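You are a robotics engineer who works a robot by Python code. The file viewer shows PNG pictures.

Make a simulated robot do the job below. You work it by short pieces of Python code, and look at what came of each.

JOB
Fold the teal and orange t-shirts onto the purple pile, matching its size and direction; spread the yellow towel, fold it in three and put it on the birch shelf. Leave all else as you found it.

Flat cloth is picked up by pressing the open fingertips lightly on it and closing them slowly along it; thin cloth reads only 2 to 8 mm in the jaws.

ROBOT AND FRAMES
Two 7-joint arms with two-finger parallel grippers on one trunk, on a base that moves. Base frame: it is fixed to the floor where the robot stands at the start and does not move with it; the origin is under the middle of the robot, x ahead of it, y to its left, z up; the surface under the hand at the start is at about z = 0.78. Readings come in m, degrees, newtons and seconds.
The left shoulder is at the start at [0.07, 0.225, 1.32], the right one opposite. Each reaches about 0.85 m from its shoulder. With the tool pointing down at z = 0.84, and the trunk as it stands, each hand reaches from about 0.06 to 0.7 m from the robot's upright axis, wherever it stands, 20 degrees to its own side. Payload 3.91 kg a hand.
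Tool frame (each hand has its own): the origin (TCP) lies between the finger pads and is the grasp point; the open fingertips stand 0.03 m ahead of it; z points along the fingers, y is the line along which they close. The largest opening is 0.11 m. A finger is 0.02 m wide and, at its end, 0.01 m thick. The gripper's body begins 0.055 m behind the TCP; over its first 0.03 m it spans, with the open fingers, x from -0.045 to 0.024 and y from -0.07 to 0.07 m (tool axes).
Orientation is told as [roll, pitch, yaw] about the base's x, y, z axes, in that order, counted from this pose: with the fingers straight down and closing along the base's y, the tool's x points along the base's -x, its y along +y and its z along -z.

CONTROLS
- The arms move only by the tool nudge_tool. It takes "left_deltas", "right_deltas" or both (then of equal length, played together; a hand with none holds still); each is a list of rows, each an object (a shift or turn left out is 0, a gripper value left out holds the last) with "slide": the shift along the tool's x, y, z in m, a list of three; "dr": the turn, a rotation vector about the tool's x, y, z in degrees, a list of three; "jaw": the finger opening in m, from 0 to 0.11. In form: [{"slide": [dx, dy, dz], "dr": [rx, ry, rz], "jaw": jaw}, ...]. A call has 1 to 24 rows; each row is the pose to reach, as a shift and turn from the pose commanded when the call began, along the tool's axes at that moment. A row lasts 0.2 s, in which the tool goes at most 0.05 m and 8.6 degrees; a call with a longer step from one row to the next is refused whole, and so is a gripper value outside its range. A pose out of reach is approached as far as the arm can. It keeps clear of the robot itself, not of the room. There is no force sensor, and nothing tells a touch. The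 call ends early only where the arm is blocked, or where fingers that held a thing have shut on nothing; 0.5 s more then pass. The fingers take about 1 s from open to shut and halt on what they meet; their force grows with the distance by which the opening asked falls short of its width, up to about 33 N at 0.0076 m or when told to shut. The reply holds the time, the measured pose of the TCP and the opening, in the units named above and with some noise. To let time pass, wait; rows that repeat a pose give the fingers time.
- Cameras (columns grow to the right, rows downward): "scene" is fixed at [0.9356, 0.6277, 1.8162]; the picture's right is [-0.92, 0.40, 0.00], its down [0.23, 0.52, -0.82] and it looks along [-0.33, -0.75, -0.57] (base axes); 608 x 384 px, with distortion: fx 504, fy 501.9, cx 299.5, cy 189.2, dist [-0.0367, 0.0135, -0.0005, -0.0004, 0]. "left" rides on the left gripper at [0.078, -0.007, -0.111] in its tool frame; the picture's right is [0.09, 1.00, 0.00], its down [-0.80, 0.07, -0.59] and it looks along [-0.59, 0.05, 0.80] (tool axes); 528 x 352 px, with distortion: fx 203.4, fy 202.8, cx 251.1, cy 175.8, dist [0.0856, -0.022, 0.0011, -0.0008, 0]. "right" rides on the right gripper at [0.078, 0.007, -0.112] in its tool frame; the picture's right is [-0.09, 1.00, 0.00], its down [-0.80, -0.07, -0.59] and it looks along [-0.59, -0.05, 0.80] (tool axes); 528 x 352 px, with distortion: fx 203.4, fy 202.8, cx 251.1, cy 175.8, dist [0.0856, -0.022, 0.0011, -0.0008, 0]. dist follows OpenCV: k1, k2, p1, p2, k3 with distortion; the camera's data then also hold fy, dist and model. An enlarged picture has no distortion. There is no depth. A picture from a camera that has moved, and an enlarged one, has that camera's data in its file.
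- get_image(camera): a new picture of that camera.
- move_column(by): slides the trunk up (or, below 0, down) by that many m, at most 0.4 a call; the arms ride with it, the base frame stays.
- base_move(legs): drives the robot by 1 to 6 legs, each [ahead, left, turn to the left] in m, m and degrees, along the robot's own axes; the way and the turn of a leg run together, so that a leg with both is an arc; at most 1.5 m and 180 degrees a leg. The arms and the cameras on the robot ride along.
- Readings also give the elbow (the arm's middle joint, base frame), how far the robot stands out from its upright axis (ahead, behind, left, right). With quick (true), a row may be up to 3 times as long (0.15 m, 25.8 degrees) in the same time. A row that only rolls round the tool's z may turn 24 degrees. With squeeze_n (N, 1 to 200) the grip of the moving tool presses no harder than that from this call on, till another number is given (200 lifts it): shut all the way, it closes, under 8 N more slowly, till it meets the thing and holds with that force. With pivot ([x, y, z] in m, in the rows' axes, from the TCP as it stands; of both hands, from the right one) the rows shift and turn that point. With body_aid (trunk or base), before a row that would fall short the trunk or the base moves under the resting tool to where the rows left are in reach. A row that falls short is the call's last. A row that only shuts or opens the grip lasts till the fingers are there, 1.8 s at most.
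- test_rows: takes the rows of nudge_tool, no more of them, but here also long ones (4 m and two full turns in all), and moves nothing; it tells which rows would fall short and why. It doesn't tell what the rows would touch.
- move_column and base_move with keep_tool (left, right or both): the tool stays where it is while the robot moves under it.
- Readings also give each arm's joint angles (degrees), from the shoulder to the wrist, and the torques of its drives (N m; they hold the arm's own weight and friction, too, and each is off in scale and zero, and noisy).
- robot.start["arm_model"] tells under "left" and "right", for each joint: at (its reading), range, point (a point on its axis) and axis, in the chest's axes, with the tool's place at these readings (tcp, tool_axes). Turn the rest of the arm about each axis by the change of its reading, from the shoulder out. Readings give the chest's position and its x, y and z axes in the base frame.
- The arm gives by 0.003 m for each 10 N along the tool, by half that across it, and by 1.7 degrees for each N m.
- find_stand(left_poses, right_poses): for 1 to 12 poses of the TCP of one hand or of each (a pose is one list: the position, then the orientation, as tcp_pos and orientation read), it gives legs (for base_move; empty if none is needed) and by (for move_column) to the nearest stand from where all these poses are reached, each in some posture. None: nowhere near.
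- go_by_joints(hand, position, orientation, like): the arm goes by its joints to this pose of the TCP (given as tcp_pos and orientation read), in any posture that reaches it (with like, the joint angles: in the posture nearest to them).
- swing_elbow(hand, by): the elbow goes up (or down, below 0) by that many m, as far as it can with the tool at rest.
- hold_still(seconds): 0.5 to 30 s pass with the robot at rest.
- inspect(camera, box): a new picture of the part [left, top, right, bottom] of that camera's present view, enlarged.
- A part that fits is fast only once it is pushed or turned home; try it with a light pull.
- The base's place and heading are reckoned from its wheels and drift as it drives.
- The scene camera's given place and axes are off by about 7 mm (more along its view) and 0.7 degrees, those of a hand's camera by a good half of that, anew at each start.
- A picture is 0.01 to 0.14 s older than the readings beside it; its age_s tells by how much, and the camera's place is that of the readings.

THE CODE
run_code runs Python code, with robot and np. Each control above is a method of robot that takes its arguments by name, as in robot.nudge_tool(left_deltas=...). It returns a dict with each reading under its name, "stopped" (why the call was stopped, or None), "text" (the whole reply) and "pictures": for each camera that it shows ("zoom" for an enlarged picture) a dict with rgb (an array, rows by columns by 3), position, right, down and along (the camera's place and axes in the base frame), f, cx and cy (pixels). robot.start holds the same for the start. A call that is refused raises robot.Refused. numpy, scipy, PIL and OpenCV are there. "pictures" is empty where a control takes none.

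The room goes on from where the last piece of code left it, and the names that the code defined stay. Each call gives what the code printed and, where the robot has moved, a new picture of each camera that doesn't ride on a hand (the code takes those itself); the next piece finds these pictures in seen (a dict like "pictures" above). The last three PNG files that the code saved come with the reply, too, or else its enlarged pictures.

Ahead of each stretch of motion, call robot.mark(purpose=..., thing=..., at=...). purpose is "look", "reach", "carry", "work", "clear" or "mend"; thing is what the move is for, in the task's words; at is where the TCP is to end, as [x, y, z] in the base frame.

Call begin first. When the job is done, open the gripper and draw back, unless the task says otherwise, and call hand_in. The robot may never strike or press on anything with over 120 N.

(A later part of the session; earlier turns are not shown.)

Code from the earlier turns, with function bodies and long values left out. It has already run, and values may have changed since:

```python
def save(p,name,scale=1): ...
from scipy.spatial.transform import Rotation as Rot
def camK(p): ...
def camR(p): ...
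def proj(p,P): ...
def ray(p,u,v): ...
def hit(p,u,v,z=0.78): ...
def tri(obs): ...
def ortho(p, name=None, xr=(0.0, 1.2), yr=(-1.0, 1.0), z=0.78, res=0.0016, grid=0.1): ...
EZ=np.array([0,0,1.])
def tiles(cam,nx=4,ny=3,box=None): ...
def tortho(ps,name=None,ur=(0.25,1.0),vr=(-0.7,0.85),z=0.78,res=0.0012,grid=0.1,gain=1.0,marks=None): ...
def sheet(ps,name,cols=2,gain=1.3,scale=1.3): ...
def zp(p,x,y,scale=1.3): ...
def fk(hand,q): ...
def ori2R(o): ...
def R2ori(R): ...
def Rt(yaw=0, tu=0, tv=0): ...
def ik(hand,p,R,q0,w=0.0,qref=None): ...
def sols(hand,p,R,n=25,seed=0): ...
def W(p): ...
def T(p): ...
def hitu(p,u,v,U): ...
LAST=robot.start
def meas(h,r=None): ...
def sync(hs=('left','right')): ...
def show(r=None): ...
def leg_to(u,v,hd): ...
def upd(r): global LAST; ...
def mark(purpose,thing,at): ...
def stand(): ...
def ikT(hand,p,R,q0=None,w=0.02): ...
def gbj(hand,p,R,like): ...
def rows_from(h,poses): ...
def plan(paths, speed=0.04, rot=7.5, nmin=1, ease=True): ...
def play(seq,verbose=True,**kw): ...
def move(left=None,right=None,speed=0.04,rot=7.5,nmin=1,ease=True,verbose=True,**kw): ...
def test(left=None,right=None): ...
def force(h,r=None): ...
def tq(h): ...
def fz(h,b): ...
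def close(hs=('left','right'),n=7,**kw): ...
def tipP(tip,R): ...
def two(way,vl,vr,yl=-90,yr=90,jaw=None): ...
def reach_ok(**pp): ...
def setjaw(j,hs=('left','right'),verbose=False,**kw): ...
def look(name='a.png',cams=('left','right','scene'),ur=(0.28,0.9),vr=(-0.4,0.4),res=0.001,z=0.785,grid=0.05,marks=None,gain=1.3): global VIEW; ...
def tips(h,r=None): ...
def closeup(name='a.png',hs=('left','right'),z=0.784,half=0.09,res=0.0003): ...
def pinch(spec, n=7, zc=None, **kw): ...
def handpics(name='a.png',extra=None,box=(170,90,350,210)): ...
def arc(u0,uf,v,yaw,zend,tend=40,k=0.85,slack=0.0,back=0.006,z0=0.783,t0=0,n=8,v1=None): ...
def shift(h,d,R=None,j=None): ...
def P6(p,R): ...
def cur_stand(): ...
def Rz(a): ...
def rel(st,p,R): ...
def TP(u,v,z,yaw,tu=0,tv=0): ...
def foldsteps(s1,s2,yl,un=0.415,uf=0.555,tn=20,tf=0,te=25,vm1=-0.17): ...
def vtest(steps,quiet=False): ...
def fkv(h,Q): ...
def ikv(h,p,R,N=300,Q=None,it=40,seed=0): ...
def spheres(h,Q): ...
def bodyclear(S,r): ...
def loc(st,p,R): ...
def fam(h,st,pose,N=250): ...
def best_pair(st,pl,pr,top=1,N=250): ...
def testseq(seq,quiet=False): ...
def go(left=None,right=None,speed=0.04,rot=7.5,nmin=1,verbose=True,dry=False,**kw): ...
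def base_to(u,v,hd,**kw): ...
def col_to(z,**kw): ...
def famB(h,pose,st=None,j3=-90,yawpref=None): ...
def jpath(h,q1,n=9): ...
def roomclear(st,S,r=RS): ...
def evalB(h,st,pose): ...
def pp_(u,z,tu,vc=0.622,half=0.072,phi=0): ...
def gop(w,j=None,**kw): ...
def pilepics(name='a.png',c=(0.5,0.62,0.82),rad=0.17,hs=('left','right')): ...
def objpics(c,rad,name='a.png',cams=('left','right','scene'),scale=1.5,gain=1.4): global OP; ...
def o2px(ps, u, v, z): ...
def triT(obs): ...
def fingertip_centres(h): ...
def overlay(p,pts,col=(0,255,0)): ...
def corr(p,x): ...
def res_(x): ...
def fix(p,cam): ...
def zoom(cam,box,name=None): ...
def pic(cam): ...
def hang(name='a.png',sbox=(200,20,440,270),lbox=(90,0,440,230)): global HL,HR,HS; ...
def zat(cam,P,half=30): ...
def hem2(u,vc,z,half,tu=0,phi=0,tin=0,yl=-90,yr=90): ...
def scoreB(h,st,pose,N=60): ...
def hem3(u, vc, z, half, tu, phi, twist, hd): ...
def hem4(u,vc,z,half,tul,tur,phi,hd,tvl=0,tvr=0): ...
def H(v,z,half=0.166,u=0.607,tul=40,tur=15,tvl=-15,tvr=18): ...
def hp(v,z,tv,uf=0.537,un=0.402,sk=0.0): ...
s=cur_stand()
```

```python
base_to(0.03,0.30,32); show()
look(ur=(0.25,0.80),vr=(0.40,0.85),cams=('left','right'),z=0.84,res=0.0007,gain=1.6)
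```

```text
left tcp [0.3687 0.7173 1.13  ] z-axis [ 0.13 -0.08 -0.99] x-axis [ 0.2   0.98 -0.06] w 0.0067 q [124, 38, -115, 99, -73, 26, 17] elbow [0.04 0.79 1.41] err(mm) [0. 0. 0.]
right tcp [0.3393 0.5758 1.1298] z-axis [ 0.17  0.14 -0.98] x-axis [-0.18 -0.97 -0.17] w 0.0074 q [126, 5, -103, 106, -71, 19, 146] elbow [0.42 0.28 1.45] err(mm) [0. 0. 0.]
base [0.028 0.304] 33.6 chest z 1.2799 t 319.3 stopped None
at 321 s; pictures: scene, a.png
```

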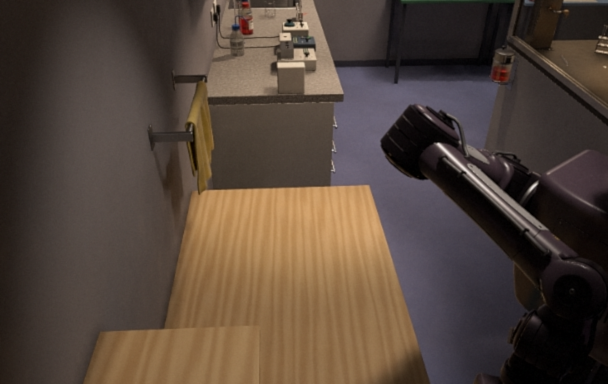

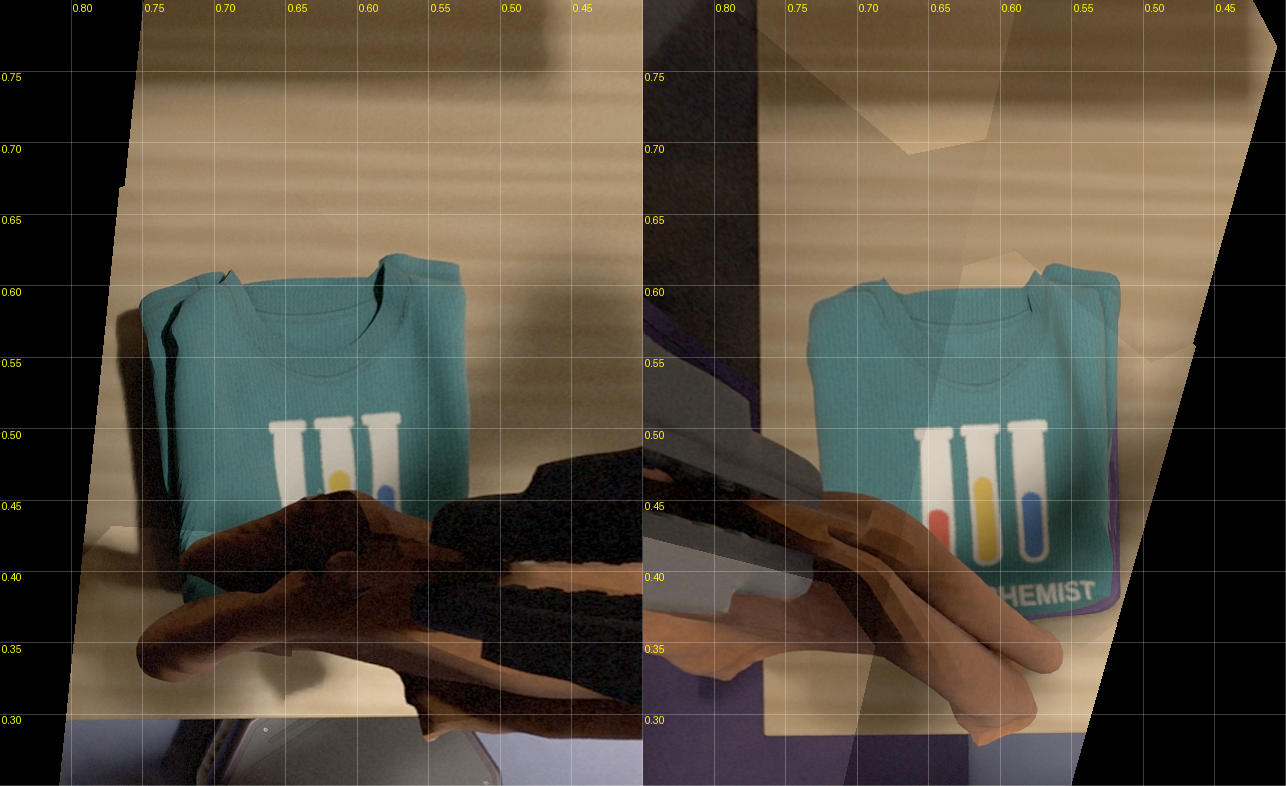

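```python
hf=0.069
w=[pp_(0.49,1.105,28,0.632,hf,phi=-4),pp_(0.605,1.10,39,0.630,hf,phi=2),pp_(0.628,1.068,41,0.630,hf,phi=2),pp_(0.595,1.032,41,0.629,hf,phi=2),pp_(0.56,1.003,40,0.628,hf,phi=2),
   pp_(0.505,0.982,40,0.626,hf,phi=2),pp_(0.435,0.922,40,0.623,hf,phi=2),pp_(0.399,0.868,40,0.622,hf,phi=2)]
gop(w,speed=0.028)
handpics(box=(140,30,380,190))
look('b.png',ur=(0.30,0.75),vr=(0.42,0.82),cams=('left','right'),z=0.845,res=0.0007,gain=1.6)
```

```text
left tcp [0.3783 0.6925 0.8908] z-axis [ 0.65 -0.03 -0.76] x-axis [-0.01  1.   -0.05] w 0.0063 q [86, 52, -124, 110, -13, -23, 8] elbow [-0.    0.83  1.25] err(mm) [ 1.   0.7 -0.1]
right tcp [0.3833 0.5478 0.8904] z-axis [ 0.63  0.19 -0.76] x-axis [ 0.14 -0.98 -0.13] w 0.0070 q [95, -15, -130, 98, -76, -32, 147] elbow [0.4  0.39 1.29] err(mm) [ 0.7  0.6 -0.2]
base [0.028 0.304] 33.6 chest z 1.2793 t 326.9 stopped None
at 327 s; pictures: scene, a.png, b.png
```

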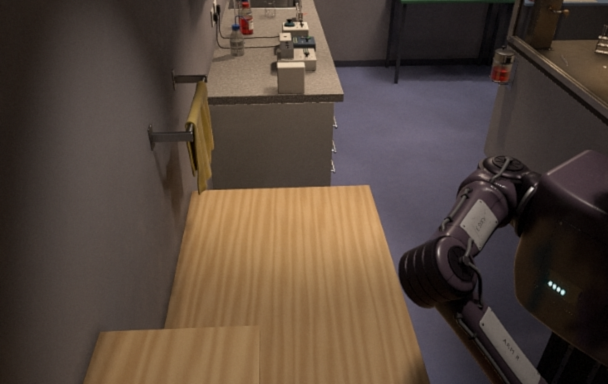

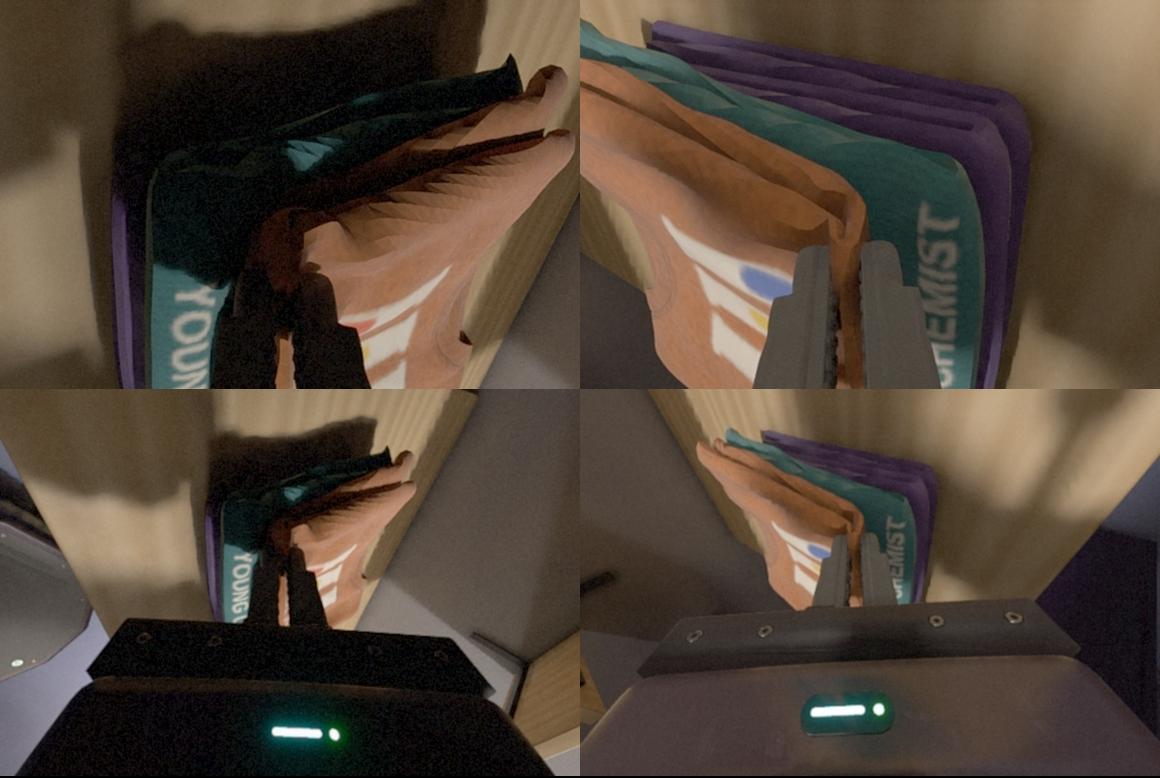

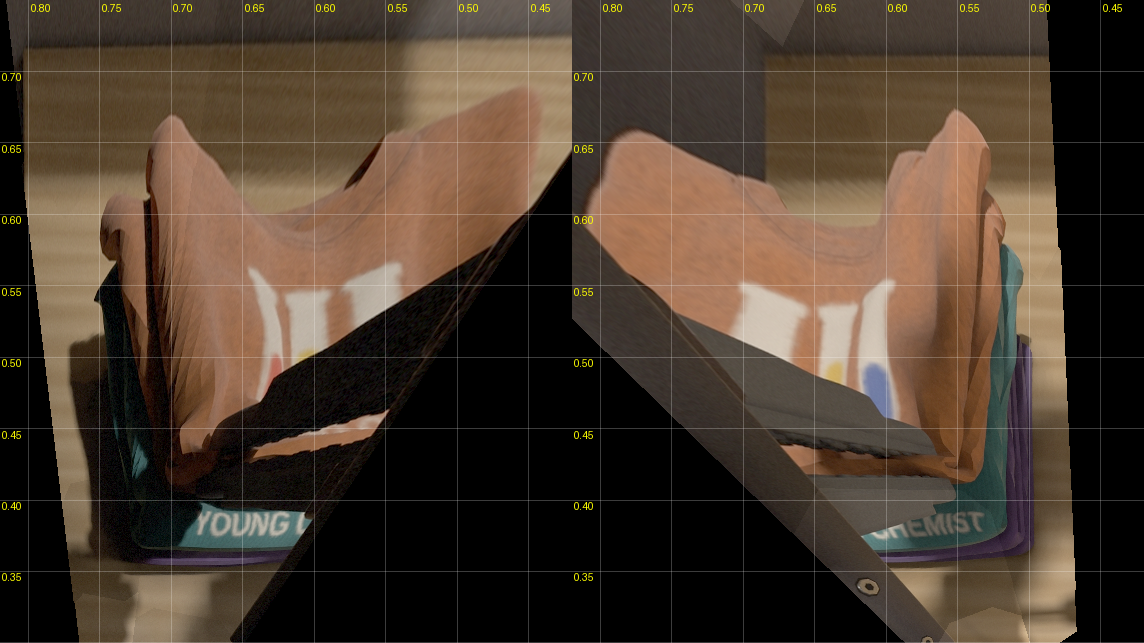

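```python
gop([pp_(0.390,0.850,40,0.622,hf,phi=2)],speed=0.01,verbose=False)
mark('clear','orange t-shirt',[0.41,0.65,1.04])
go(left=[shift('left',[0,0,0.003],None,0.028)],right=[shift('right',[0,0,0.003],None,0.028)],nmin=3,verbose=False)
gop([pp_(0.363,0.882,38,0.622,hf,phi=2),pp_(0.37,0.95,25,0.612,0.08,phi=1.5),pp_(0.42,1.03,15,0.59,0.095,phi=1.5)],j=[0.03,0.05,0.09])
look('b.png',ur=(0.30,0.75),vr=(0.42,0.82),cams=('left','right'),z=0.855,res=0.0007,gain=1.6)
pilepics(c=(0.49,0.62,0.84))
```

```text
left tcp [0.411  0.6855 1.059 ] z-axis [ 0.26 -0.05 -0.97] x-axis [-0.03  1.   -0.06] w 0.0899 q [107, 37, -106, 100, -68, 7, 34] elbow [0.07 0.8  1.35] err(mm) [ 1.3 -0.8  0.1]
right tcp [0.4162 0.489  1.0583] z-axis [ 0.25  0.18 -0.95] x-axis [ 0.07 -0.98 -0.17] w 0.0903 q [120, 24, -114, 122, -67, 0, 127] elbow [0.47 0.2  1.42] err(mm) [ 1.2 -0.6 -0.2]
base [0.028 0.304] 33.6 chest z 1.28 t 331.9 stopped None
at 332 s; pictures: scene, b.png, a.png
```

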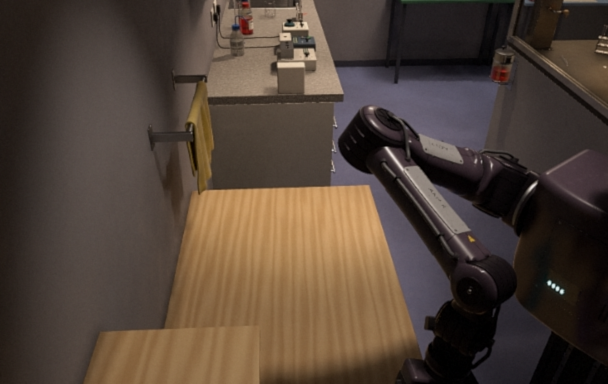

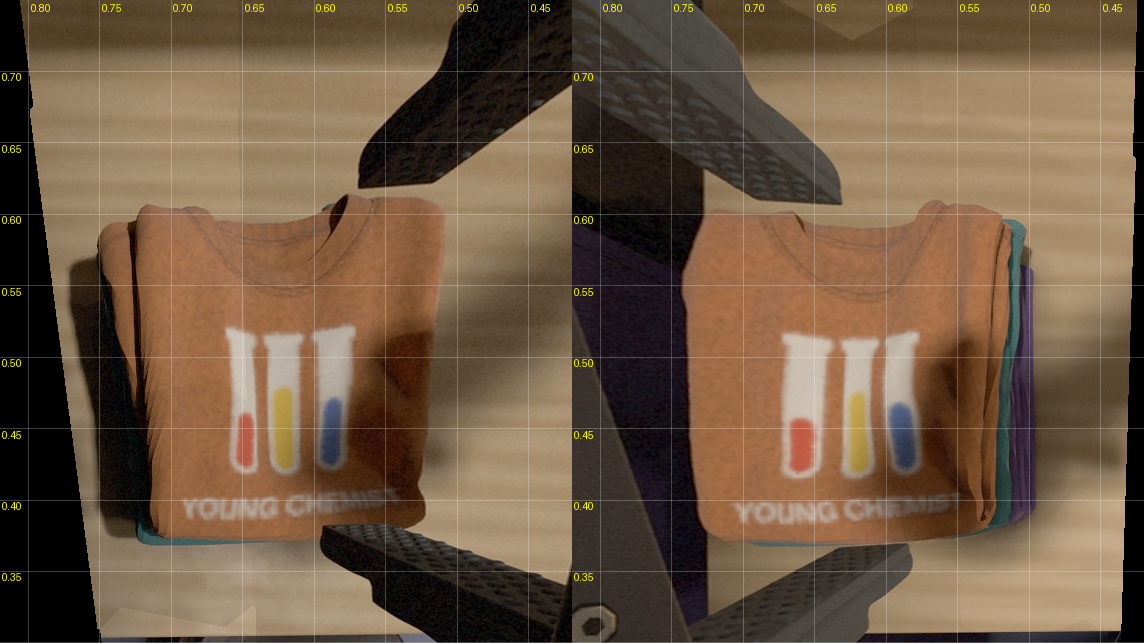

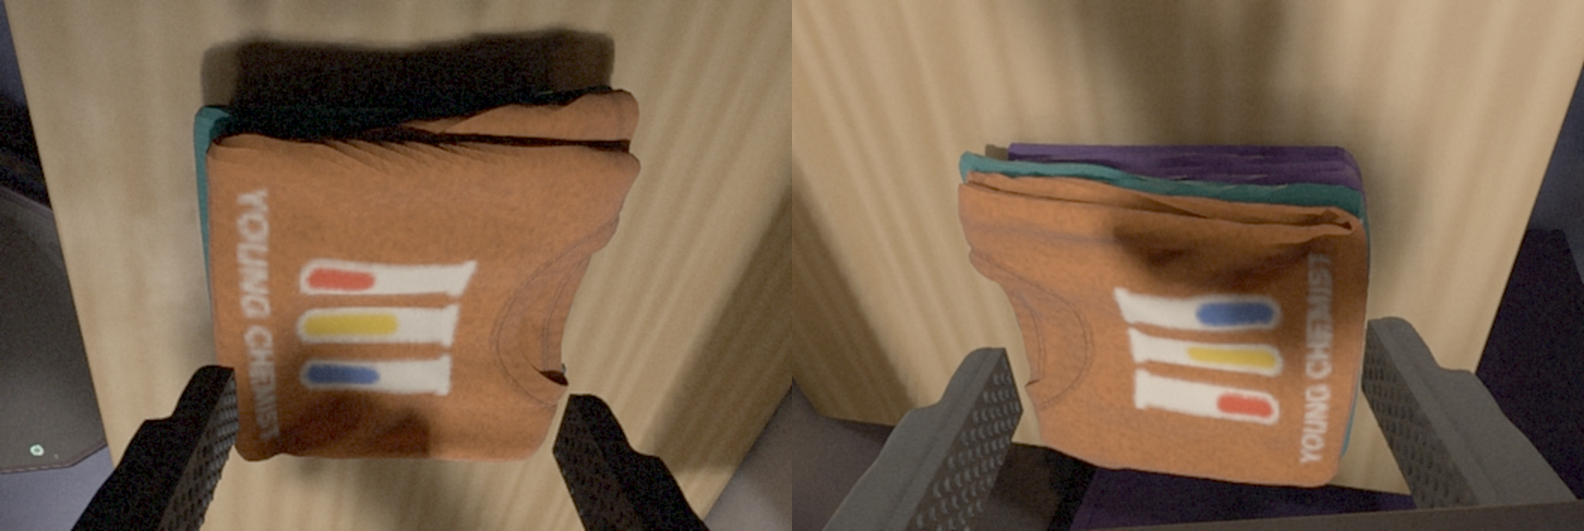

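```python
def side(h,tip,alpha=50,beta=15,roll=0,camup=True):
    sg=-1 if h=='left' else 1
    a,b=np.radians(alpha),np.radians(beta)
    z=np.array([np.cos(b)*np.cos(a),sg*np.cos(b)*np.sin(a),-np.sin(b)])
    x=EZ-z*z[2]; x/=np.linalg.norm(x); x=x if camup else -x
    R=Rot.from_euler('y',roll,degrees=True).as_matrix()@np.array([x,np.cross(z,x),z]).T
    return (tipP(tip,R),R)
def bestB(h,st,pose,N=80):
    Q,S,c,m=fam(h,st,pose[:2],N=N)
    if len(Q)==0: return None
    k=(Q[:,2]<-45)&(Q[:,1]<110)&(Q[:,0]>0)
    if not k.any(): return 'onlyA'
    sc=np.minimum(c-0.02,m*0.003)[k]; i=np.argmax(sc)
    el=S[k][i,2]@Rz(st[2]).T+np.array([st[0],st[1],st[3]])
    return int(sc[i]*1000),np.round(Q[k][i]).astype(int).tolist(),np.round(el,2).tolist()
st=(0.14,-0.40,0,1.28)
for camup in (True,False):
  for al,be in ((45,15),(55,25)):
    print(camup,al,be)
    for tip,roll in (([0.875,-0.29,1.01],0),([0.72,-0.29,1.25],50),([0.40,-0.29,0.80],60)):
        print('   ',tip,roll,bestB('left',st,side('left',tip,al,be,roll,camup)))
```

```text
True 45 15
    [0.875, -0.29, 1.01] 0 (107, [58, 41, -72, 71, -10, 14, -116], [0.41, 0.01, 1.16])
    [0.72, -0.29, 1.25] 50 (107, [127, 49, -111, 91, -46, 41, -47], [0.38, 0.04, 1.4])
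    [0.4, -0.29, 0.8] 60 (71, [2, 71, -57, 120, -25, -3, -94], [0.22, 0.11, 1.17])
True 55 25
    [0.875, -0.29, 1.01] 0 (105, [75, 39, -91, 62, -16, 26, -110], [0.44, -0.0, 1.22])
    [0.72, -0.29, 1.25] 50 (54, [117, 40, -101, 72, -66, 55, -70], [0.42, 0.01, 1.38])
    [0.4, -0.29, 0.8] 60 (100, [8, 64, -53, 110, -46, 9, -97], [0.24, 0.09, 1.14])
False 45 15
    [0.875, -0.29, 1.01] 0 (110, [71, 42, -96, 71, 5, 14, 78], [0.43, 0.01, 1.2])
    [0.72, -0.29, 1.25] 50 (101, [124, 50, -107, 91, -50, 39, 131], [0.38, 0.04, 1.39])
    [0.4, -0.29, 0.8] 60 (71, [3, 71, -58, 120, -25, -3, 86], [0.22, 0.11, 1.17])
False 55 25
    [0.875, -0.29, 1.01] 0 (105, [81, 38, -104, 63, -6, 27, 79], [0.45, -0.0, 1.24])
    [0.72, -0.29, 1.25] 50 (84, [127, 41, -119, 78, -44, 61, 125], [0.4, 0.01, 1.42])
    [0.4, -0.29, 0.8] 60 (101, [6, 63, -50, 110, -47, 8, 82], [0.24, 0.09, 1.13])
at 332 s; pictures: none, as the robot has not moved
```

```python
mark('reach','yellow towel',[0.85,-0.27,1.02])
base_to(0.12,-0.40,0); show()
L_=[side('left',[0.72,-0.21,1.02],45,30,0,False)+(0.06,)]; R_=[side('right',[0.72,-0.58,1.02],45,30,0,False)+(0.06,)]
go(left=L_,right=R_)
PL=pic('left'); PR=pic('right'); PS=zoom('scene',[135,60,255,200])
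sheet([PL,PR,PS],'a.png',scale=1.6,gain=1.5)
```

```text
clock: 340.5
left_tcp_pos: [0.522, -0.4714, 1.0586]
left_orientation: [14.9, -3.2, -140.0]
left_width: 0.0899
left_joint angles: [106.8, 36.8, -105.5, 100.3, -67.9, 6.8, 33.5]
left_joint torques: [15.36, -1.4, 8.69, -1.3, 0.58, -0.06, 0.16]
left_elbow: [0.402, -0.136, 1.348]
right_tcp_pos: [0.3708, -0.5977, 1.0578]
right_orientation: [-15.1, -9.7, 42.2]
right_width: 0.0903
right_joint angles: [120.4, 23.6, -113.8, 122.5, -67.4, -0.4, 127.4]
right_joint torques: [13.43, 1.23, 7.26, -2.13, 0.01, -0.31, -0.02]
right_elbow: [0.182, -0.819, 1.416]
trunk travel left (down, up): [-0.775, 0.165]
robot x, y, heading: [-0.0187, -0.4101, -18.3]
stands out: [0.59, 0.26, 0.46, 0.4]
chest position: [-0.0109, -0.4089, 1.28]
chest axes: [[0.9497, -0.313, -0.0043], [0.313, 0.9497, -0.0004], [0.0042, -0.001, 1.0]]
stopped in leg 1: the robot was blocked (the scanner: something stands in the base's way); the commanded pose is now the measured one
left tcp [ 0.6549 -0.2565  1.0586] z-axis [ 0.2  -0.17 -0.96] x-axis [ 0.49  0.87 -0.06] w 0.0899 q [107, 37, -106, 100, -68, 7, 34] elbow [0.42 0.01 1.35] err(mm) [0. 0. 0.]
right tcp [ 0.5581 -0.428   1.0578] z-axis [ 0.31  0.03 -0.95] x-axis [-0.45 -0.88 -0.17] w 0.0903 q [120, 24, -114, 122, -67, 0, 127] elbow [ 0.46 -0.7   1.42] err(mm) [0. 0. 0.]
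base [ 0.127 -0.39 ] 2.4 chest z 1.28 t 340.5 stopped stopped in leg 1: the robot was blocked (the scanner: something stands in the base's way); the commanded pose is now the measured one
left tcp [ 0.7017 -0.1914  1.035 ] z-axis [ 0.61 -0.61 -0.5 ] x-axis [-0.36  0.35 -0.87] w 0.0607 q [74, 68, -92, 106, -17, 4, 76] elbow [0.3  0.12 1.24] err(mm) [0.  0.2 0. ]
right tcp [ 0.7018 -0.5969  1.0348] z-axis [ 0.61  0.62 -0.5 ] x-axis [-0.35 -0.35 -0.87] w 0.0614 q [97, 77, -121, 110, -8, 7, 79] elbow [ 0.31 -0.89  1.28] err(mm) [ 0.2  1.5 -0.2]
base [ 0.127 -0.39 ] 2.4 chest z 1.2802 t 344.2 stopped None
at 344 s; pictures: scene, a.png
```

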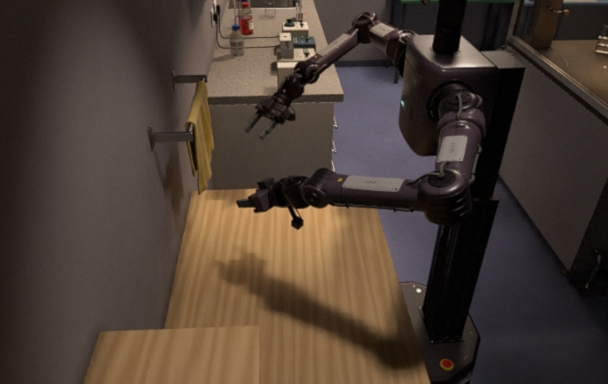

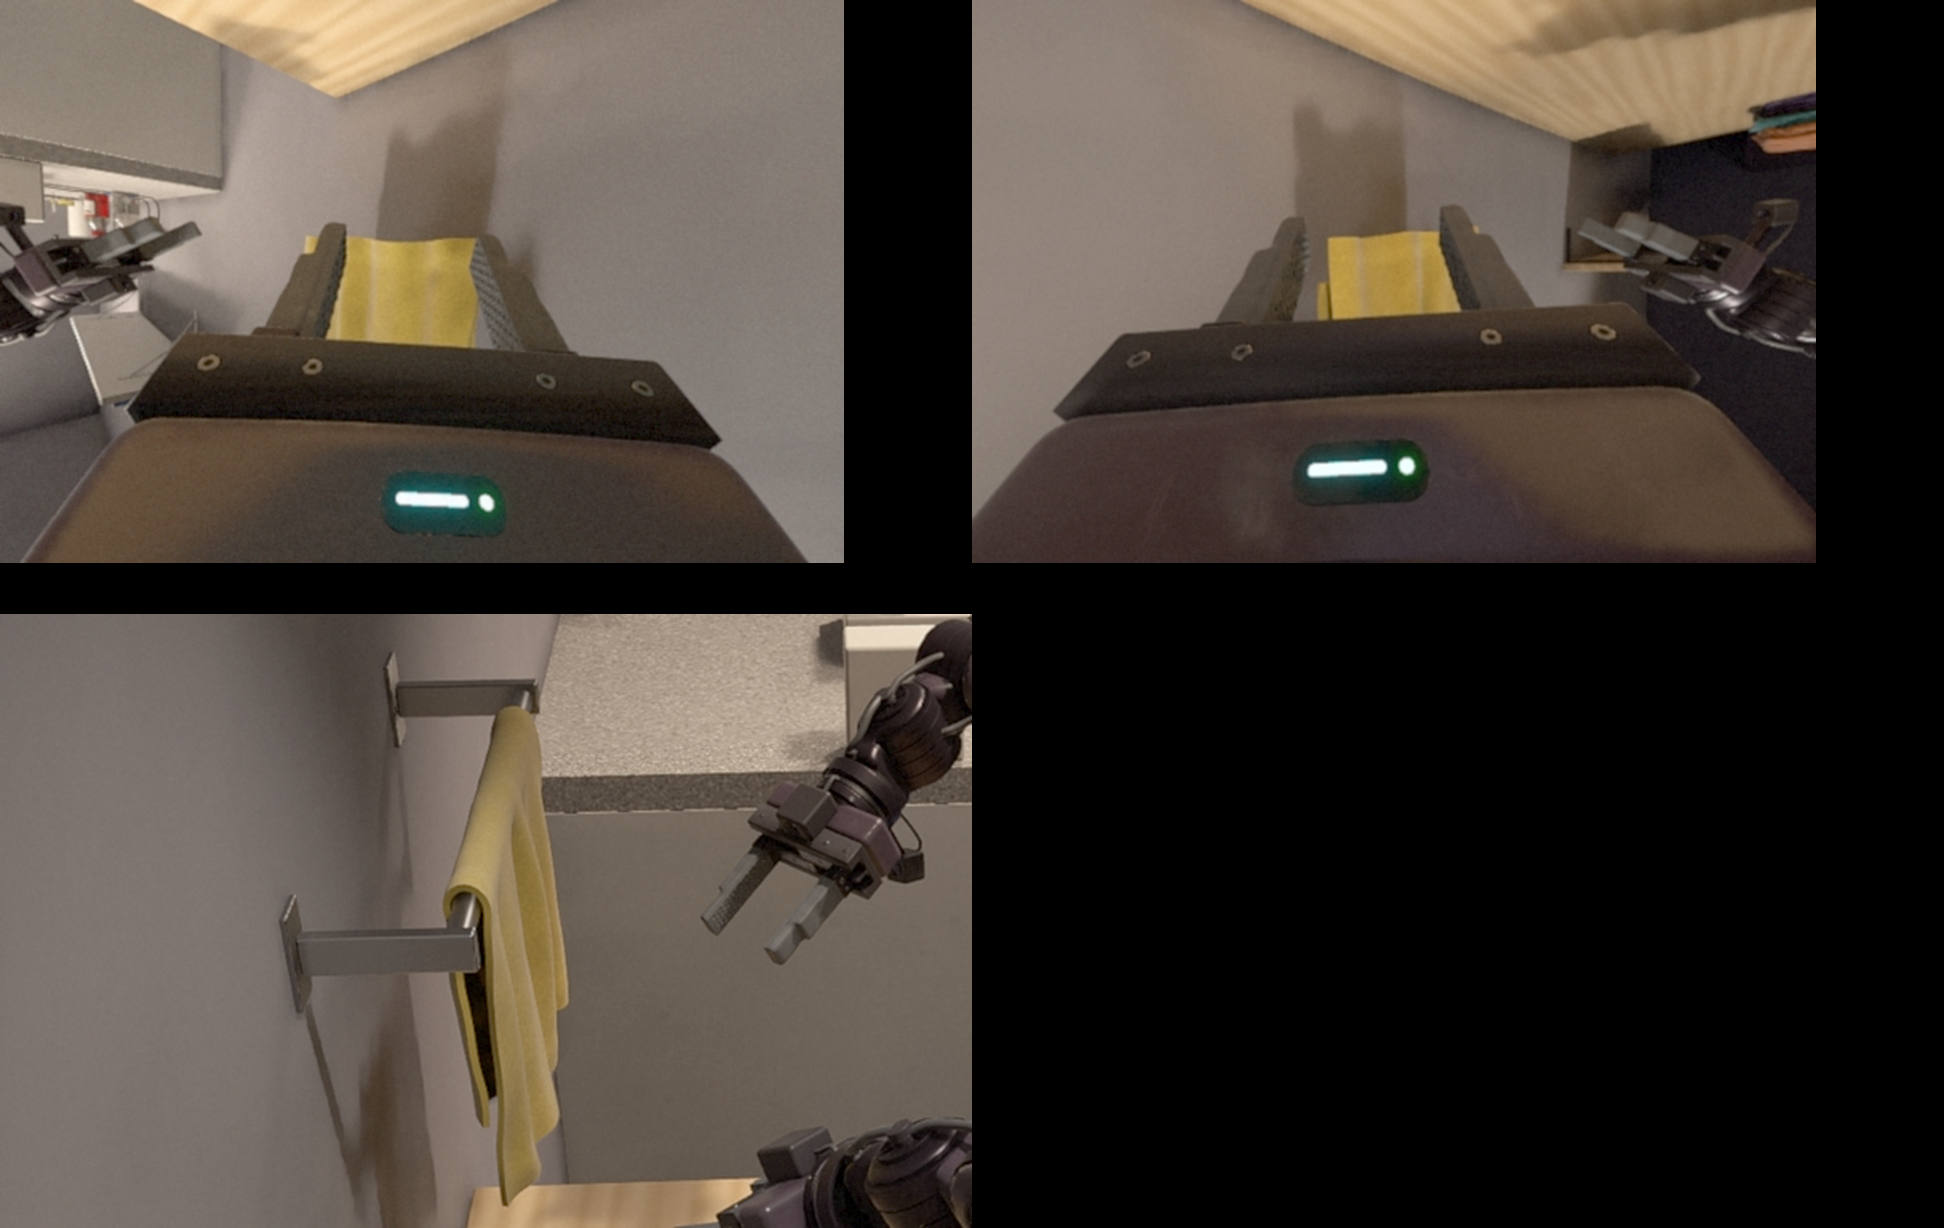

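```python
D1=zoom('left',[180,130,320,222]); D2=zoom('right',[195,128,335,220])
sheet([D1,D2],'a.png',scale=1.7,gain=1.4)
print('table far right corner',T(hit(PL,338/1.6,97/1.6,0.78)),'far left',T(hit(PR,(1572-972)/1.6,141/1.6,0.78)), 'edge',T(hit(PL,555/1.6,2/1.6,0.78)),T(hit(PR,(1245-972)/1.6,2/1.6,0.78)))
```

```text
table far right corner [ 0.95779354 -0.60293461  0.78      ] far left [0.93377652 0.40628369 0.78      ] edge [ 0.95064948 -0.24729256  0.78      ] [ 0.94126012 -0.51953279  0.78      ]
at 344 s; pictures: a.png
```

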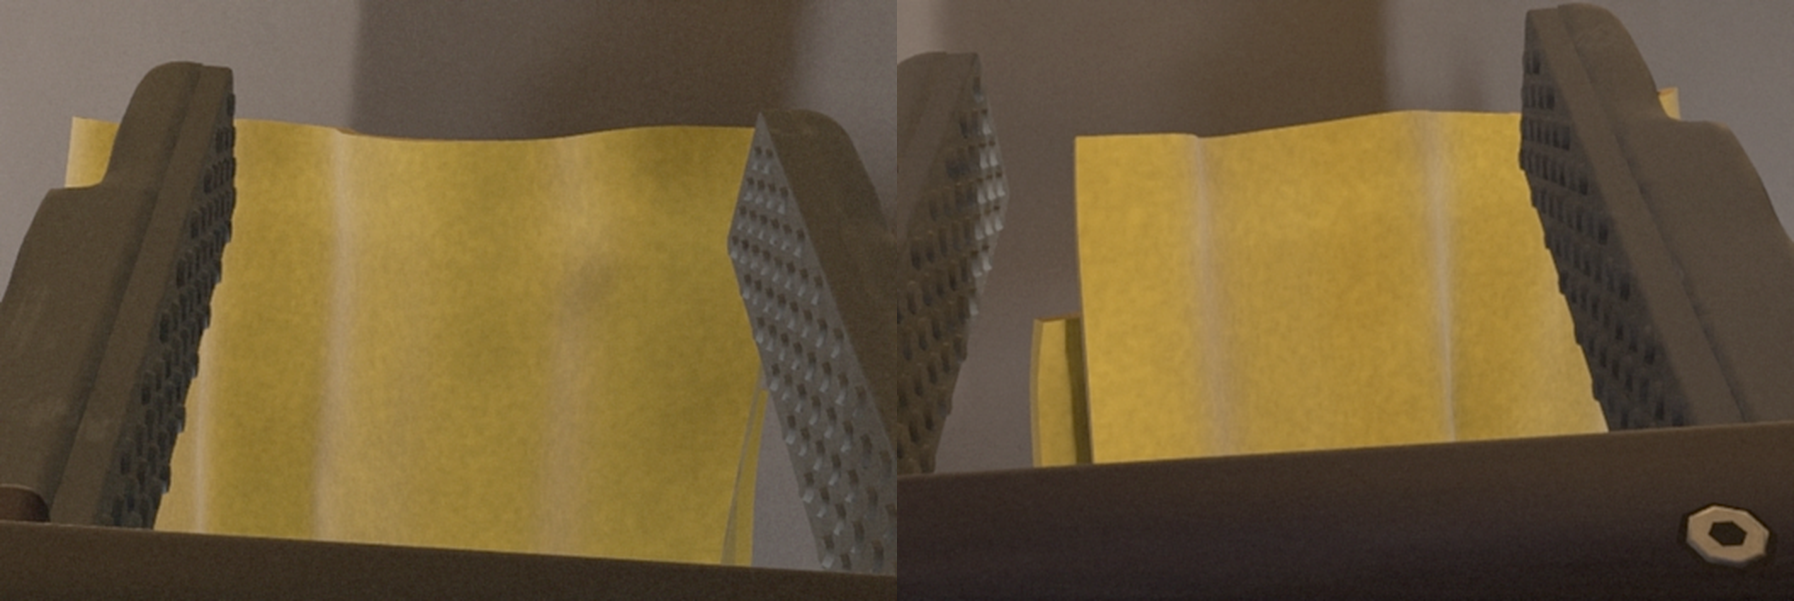

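```python
k=1.7
print('right corner',triT([(D1,74/k,117/k),(D2,(1077-897)/k,137/k)]))
print('left corner',triT([(D2,(1677-897)/k,88/k),(PS,503/1.6,(1203-614)/1.6)]), hitu(D1,790/k,128/k,0.865))
print('right back corner',hitu(D2,(1035-897)/k,320/k,0.875))
zz=zoom('scene',[220,95,310,225])
sheet([overlay(zz,fingertip_centres('left')+fingertip_centres('right'))],'b.png',scale=1.6,gain=2,cols=1)
PS2=PS
for nm,xy in dict(nearbar=(465,905-614),farbar=(520,700-614),neartop=(467,885-614),fartop=(513,708-614)).items(): print(nm,np.round(hitu(PS2,xy[0]/1.6,xy[1]/1.6,0.866),3))
```

```text
right corner (array([ 0.8509, -0.5119,  1.0171]), array([0.0032, 0.0032]))
left corner (array([ 0.8585, -0.2443,  1.0116]), array([0.0062, 0.0062])) [ 0.865      -0.24452377  1.01118548]
right back corner [ 0.875      -0.51226446  1.05684338]
nearbar [ 0.866 -0.27   1.217]
farbar [ 0.866 -0.596  1.215]
neartop [ 0.866 -0.286  1.222]
fartop [ 0.866 -0.557  1.224]
at 344 s; pictures: b.png
```

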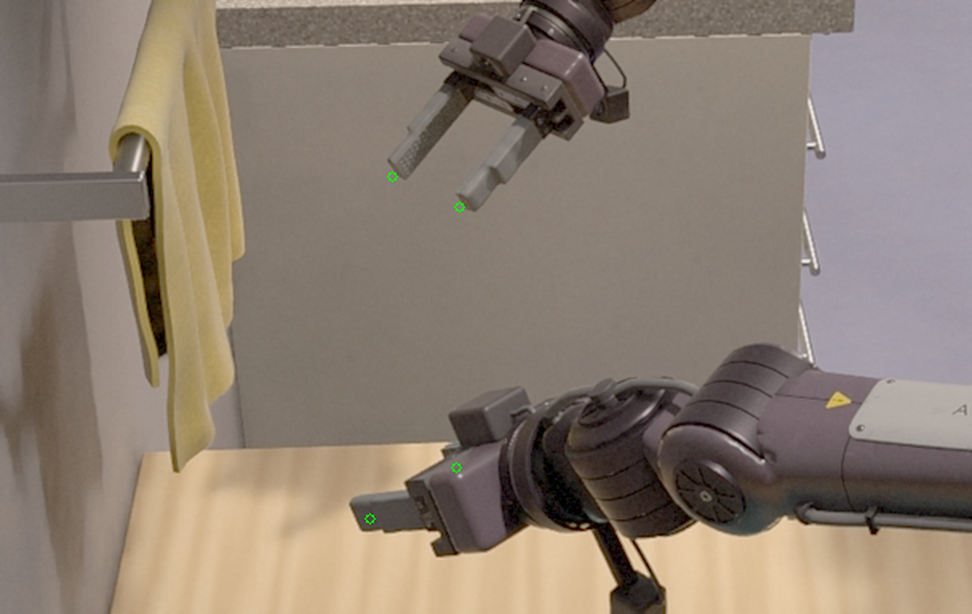

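```python
EDGE={'left':np.array([0.861,-0.245,1.026]),'right':np.array([0.851,-0.512,1.030])}
def sg_(h,d,al=58,be=10):
    R=side(h,[0,0,0],al,be,0,False)[1]; return side(h,EDGE[h]+d*R[:,2],al,be,0,False)
go(left=[sg_('left',-0.06)+(0.06,),sg_('left',-0.012)+(0.06,)],right=[sg_('right',-0.06)+(0.06,),sg_('right',-0.012)+(0.06,)],speed=0.03)
E1=zoom('left',[170,90,350,215]); E2=zoom('right',[170,90,350,215]); E3=zoom('scene',[170,130,240,205])
sheet([overlay(E1,[EDGE['left']]),overlay(E2,[EDGE['right']]),E3],'a.png',scale=1.4,gain=1.4)
```

```text
left tcp [ 0.8391 -0.2091  1.034 ] z-axis [ 0.52 -0.84 -0.18] x-axis [-0.09  0.15 -0.98] w 0.0607 q [68, 41, -88, 59, -1, 40, 70] elbow [0.41 0.03 1.19] err(mm) [-0.   0.8  0.7]
right tcp [ 0.8294 -0.5463  1.038 ] z-axis [ 0.52  0.83 -0.17] x-axis [-0.09 -0.15 -0.98] w 0.0614 q [78, 49, -110, 69, 20, 33, 87] elbow [ 0.42 -0.81  1.23] err(mm) [0.4 0.8 0.7]
base [ 0.127 -0.39 ] 2.4 chest z 1.2801 t 346.8 stopped None
at 347 s; pictures: scene, a.png
```

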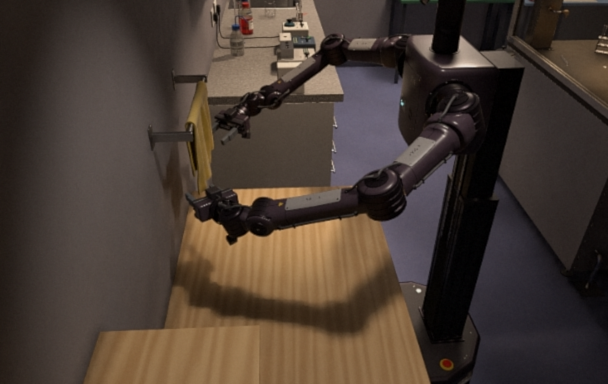

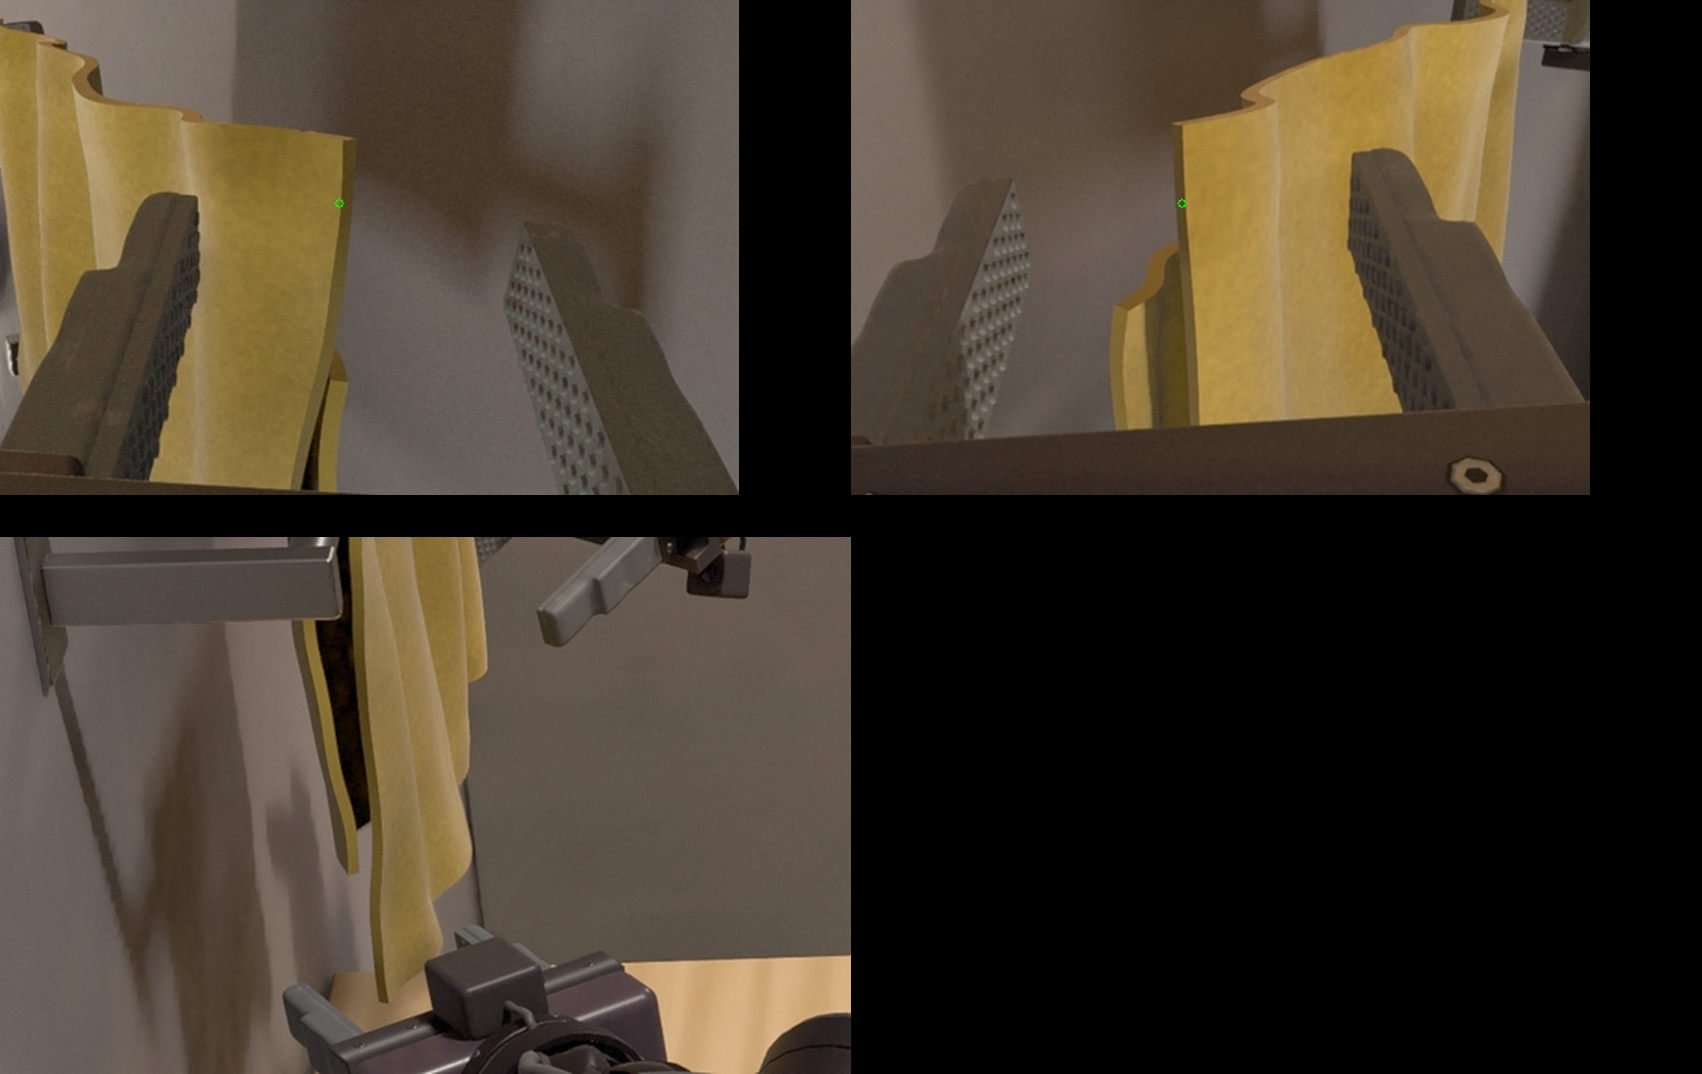

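```python
go(left=[sg_('left',0.027)+(0.045,)],right=[sg_('right',0.027)+(0.045,)],speed=0.015,verbose=False)
setjaw(0.0,verbose=True)
handpics(extra=[170,100,270,220])
```

```text
left tcp [ 0.8598 -0.2419  1.0269] z-axis [ 0.52 -0.84 -0.17] x-axis [-0.09  0.15 -0.98] w 0.0030 q [68, 33, -88, 52, -2, 40, 70] elbow [ 0.43 -0.    1.18] err(mm) [0.4 0.6 0.4]
right tcp [ 0.8499 -0.5139  1.0312] z-axis [ 0.52  0.83 -0.17] x-axis [-0.09 -0.14 -0.99] w 0.0030 q [76, 42, -108, 63, 19, 32, 87] elbow [ 0.44 -0.79  1.22] err(mm) [0.5 0.6 0.7]
base [ 0.127 -0.39 ] 2.4 chest z 1.2801 t 349.9 stopped None
at 351 s; pictures: scene, a.png
```

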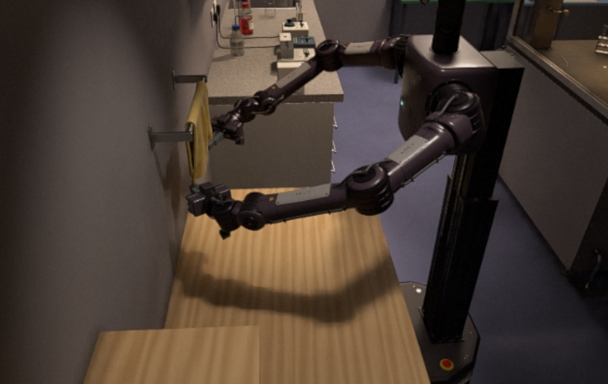

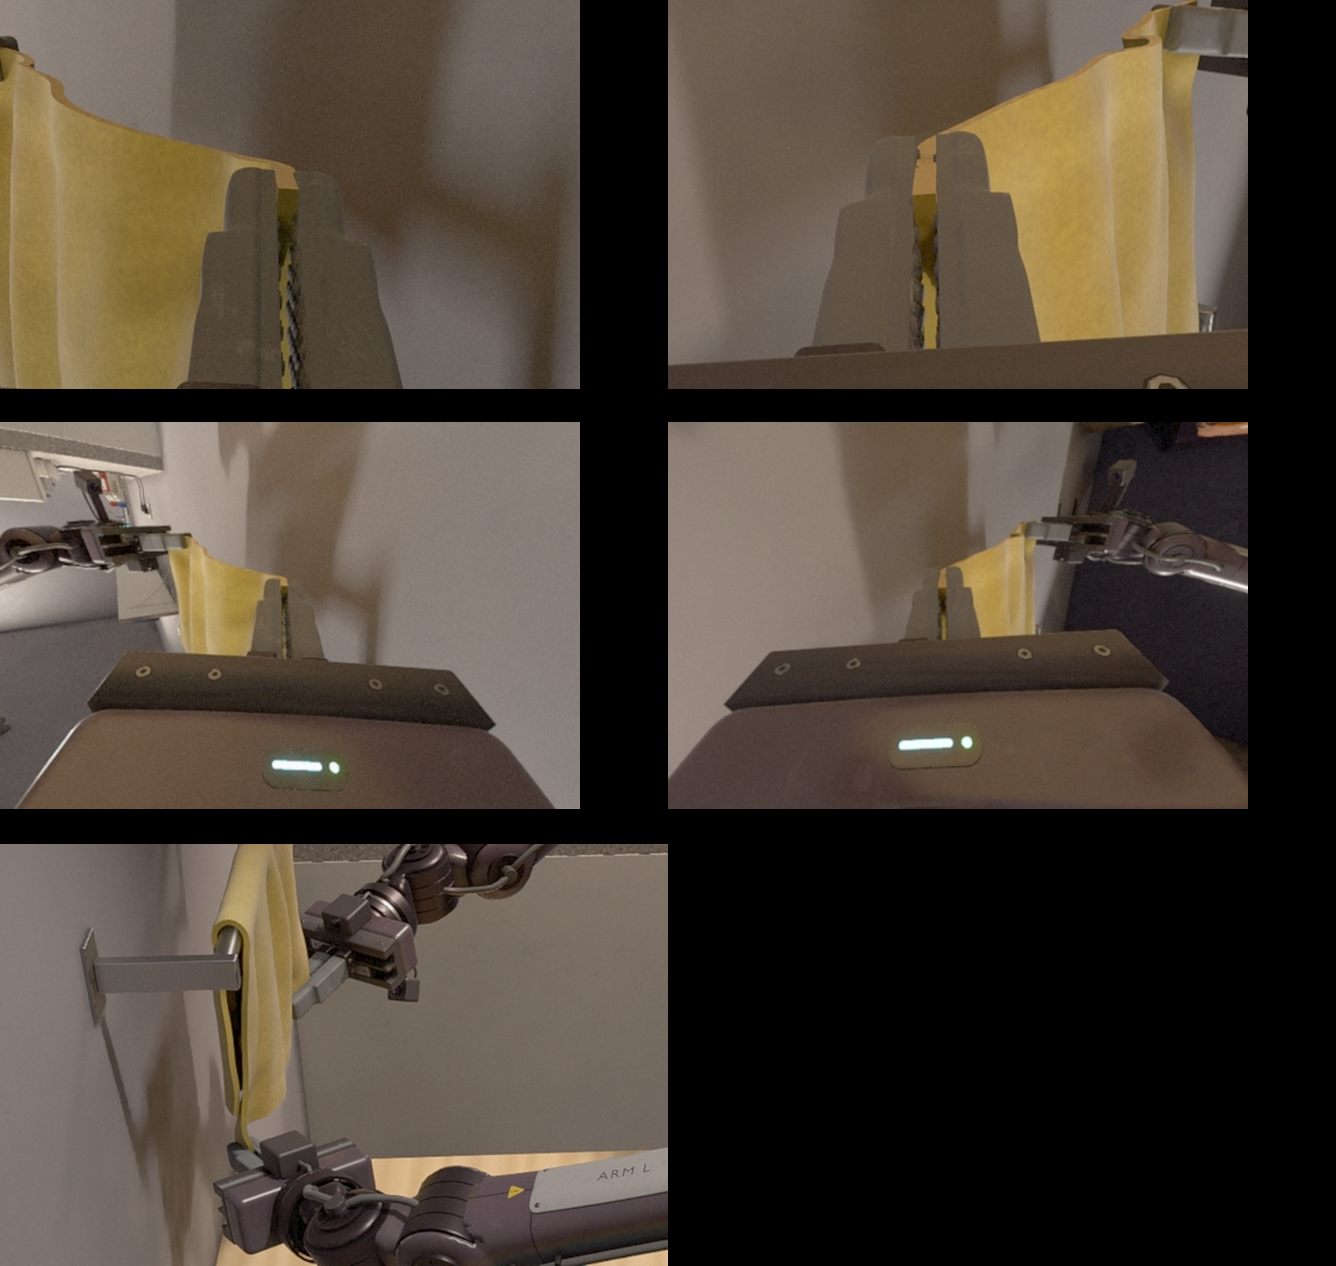

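```python
def tw(u,z,roll,al=58,be=10,half=0.118,vc=-0.378):
    return side('left',[u,vc+half,z],al,be,roll,False),side('right',[u,vc-half,z],al,be,roll,False)
mark('carry','yellow towel',[0.54,-0.24,1.35])
w=[tw(0.80,1.04,15,half=0.113),tw(0.71,1.11,40,52,half=0.117),tw(0.63,1.22,58,46,half=0.12),tw(0.54,1.30,66,42,half=0.121)]
gop(w,speed=0.032)
sheet([zoom('scene',[150,40,400,280]),pic('left'),pic('right')],'a.png',scale=1.4,gain=1.4)
```

```text
left tcp [ 0.5353 -0.2371  1.3227] z-axis [ 0.14 -0.66 -0.74] x-axis [-0.95  0.12 -0.28] w 0.0030 q [118, 64, -75, 114, -75, 44, 148] elbow [0.31 0.11 1.36] err(mm) [-0.6  0.1  0.5]
right tcp [ 0.5357 -0.5182  1.3229] z-axis [ 0.14  0.66 -0.74] x-axis [-0.95 -0.12 -0.29] w 0.0030 q [138, 69, -95, 120, -67, 46, 155] elbow [ 0.31 -0.88  1.37] err(mm) [-0.2  0.6  0.7]
base [ 0.127 -0.39 ] 2.4 chest z 1.2798 t 354.2 stopped None
at 355 s; pictures: scene, a.png
```

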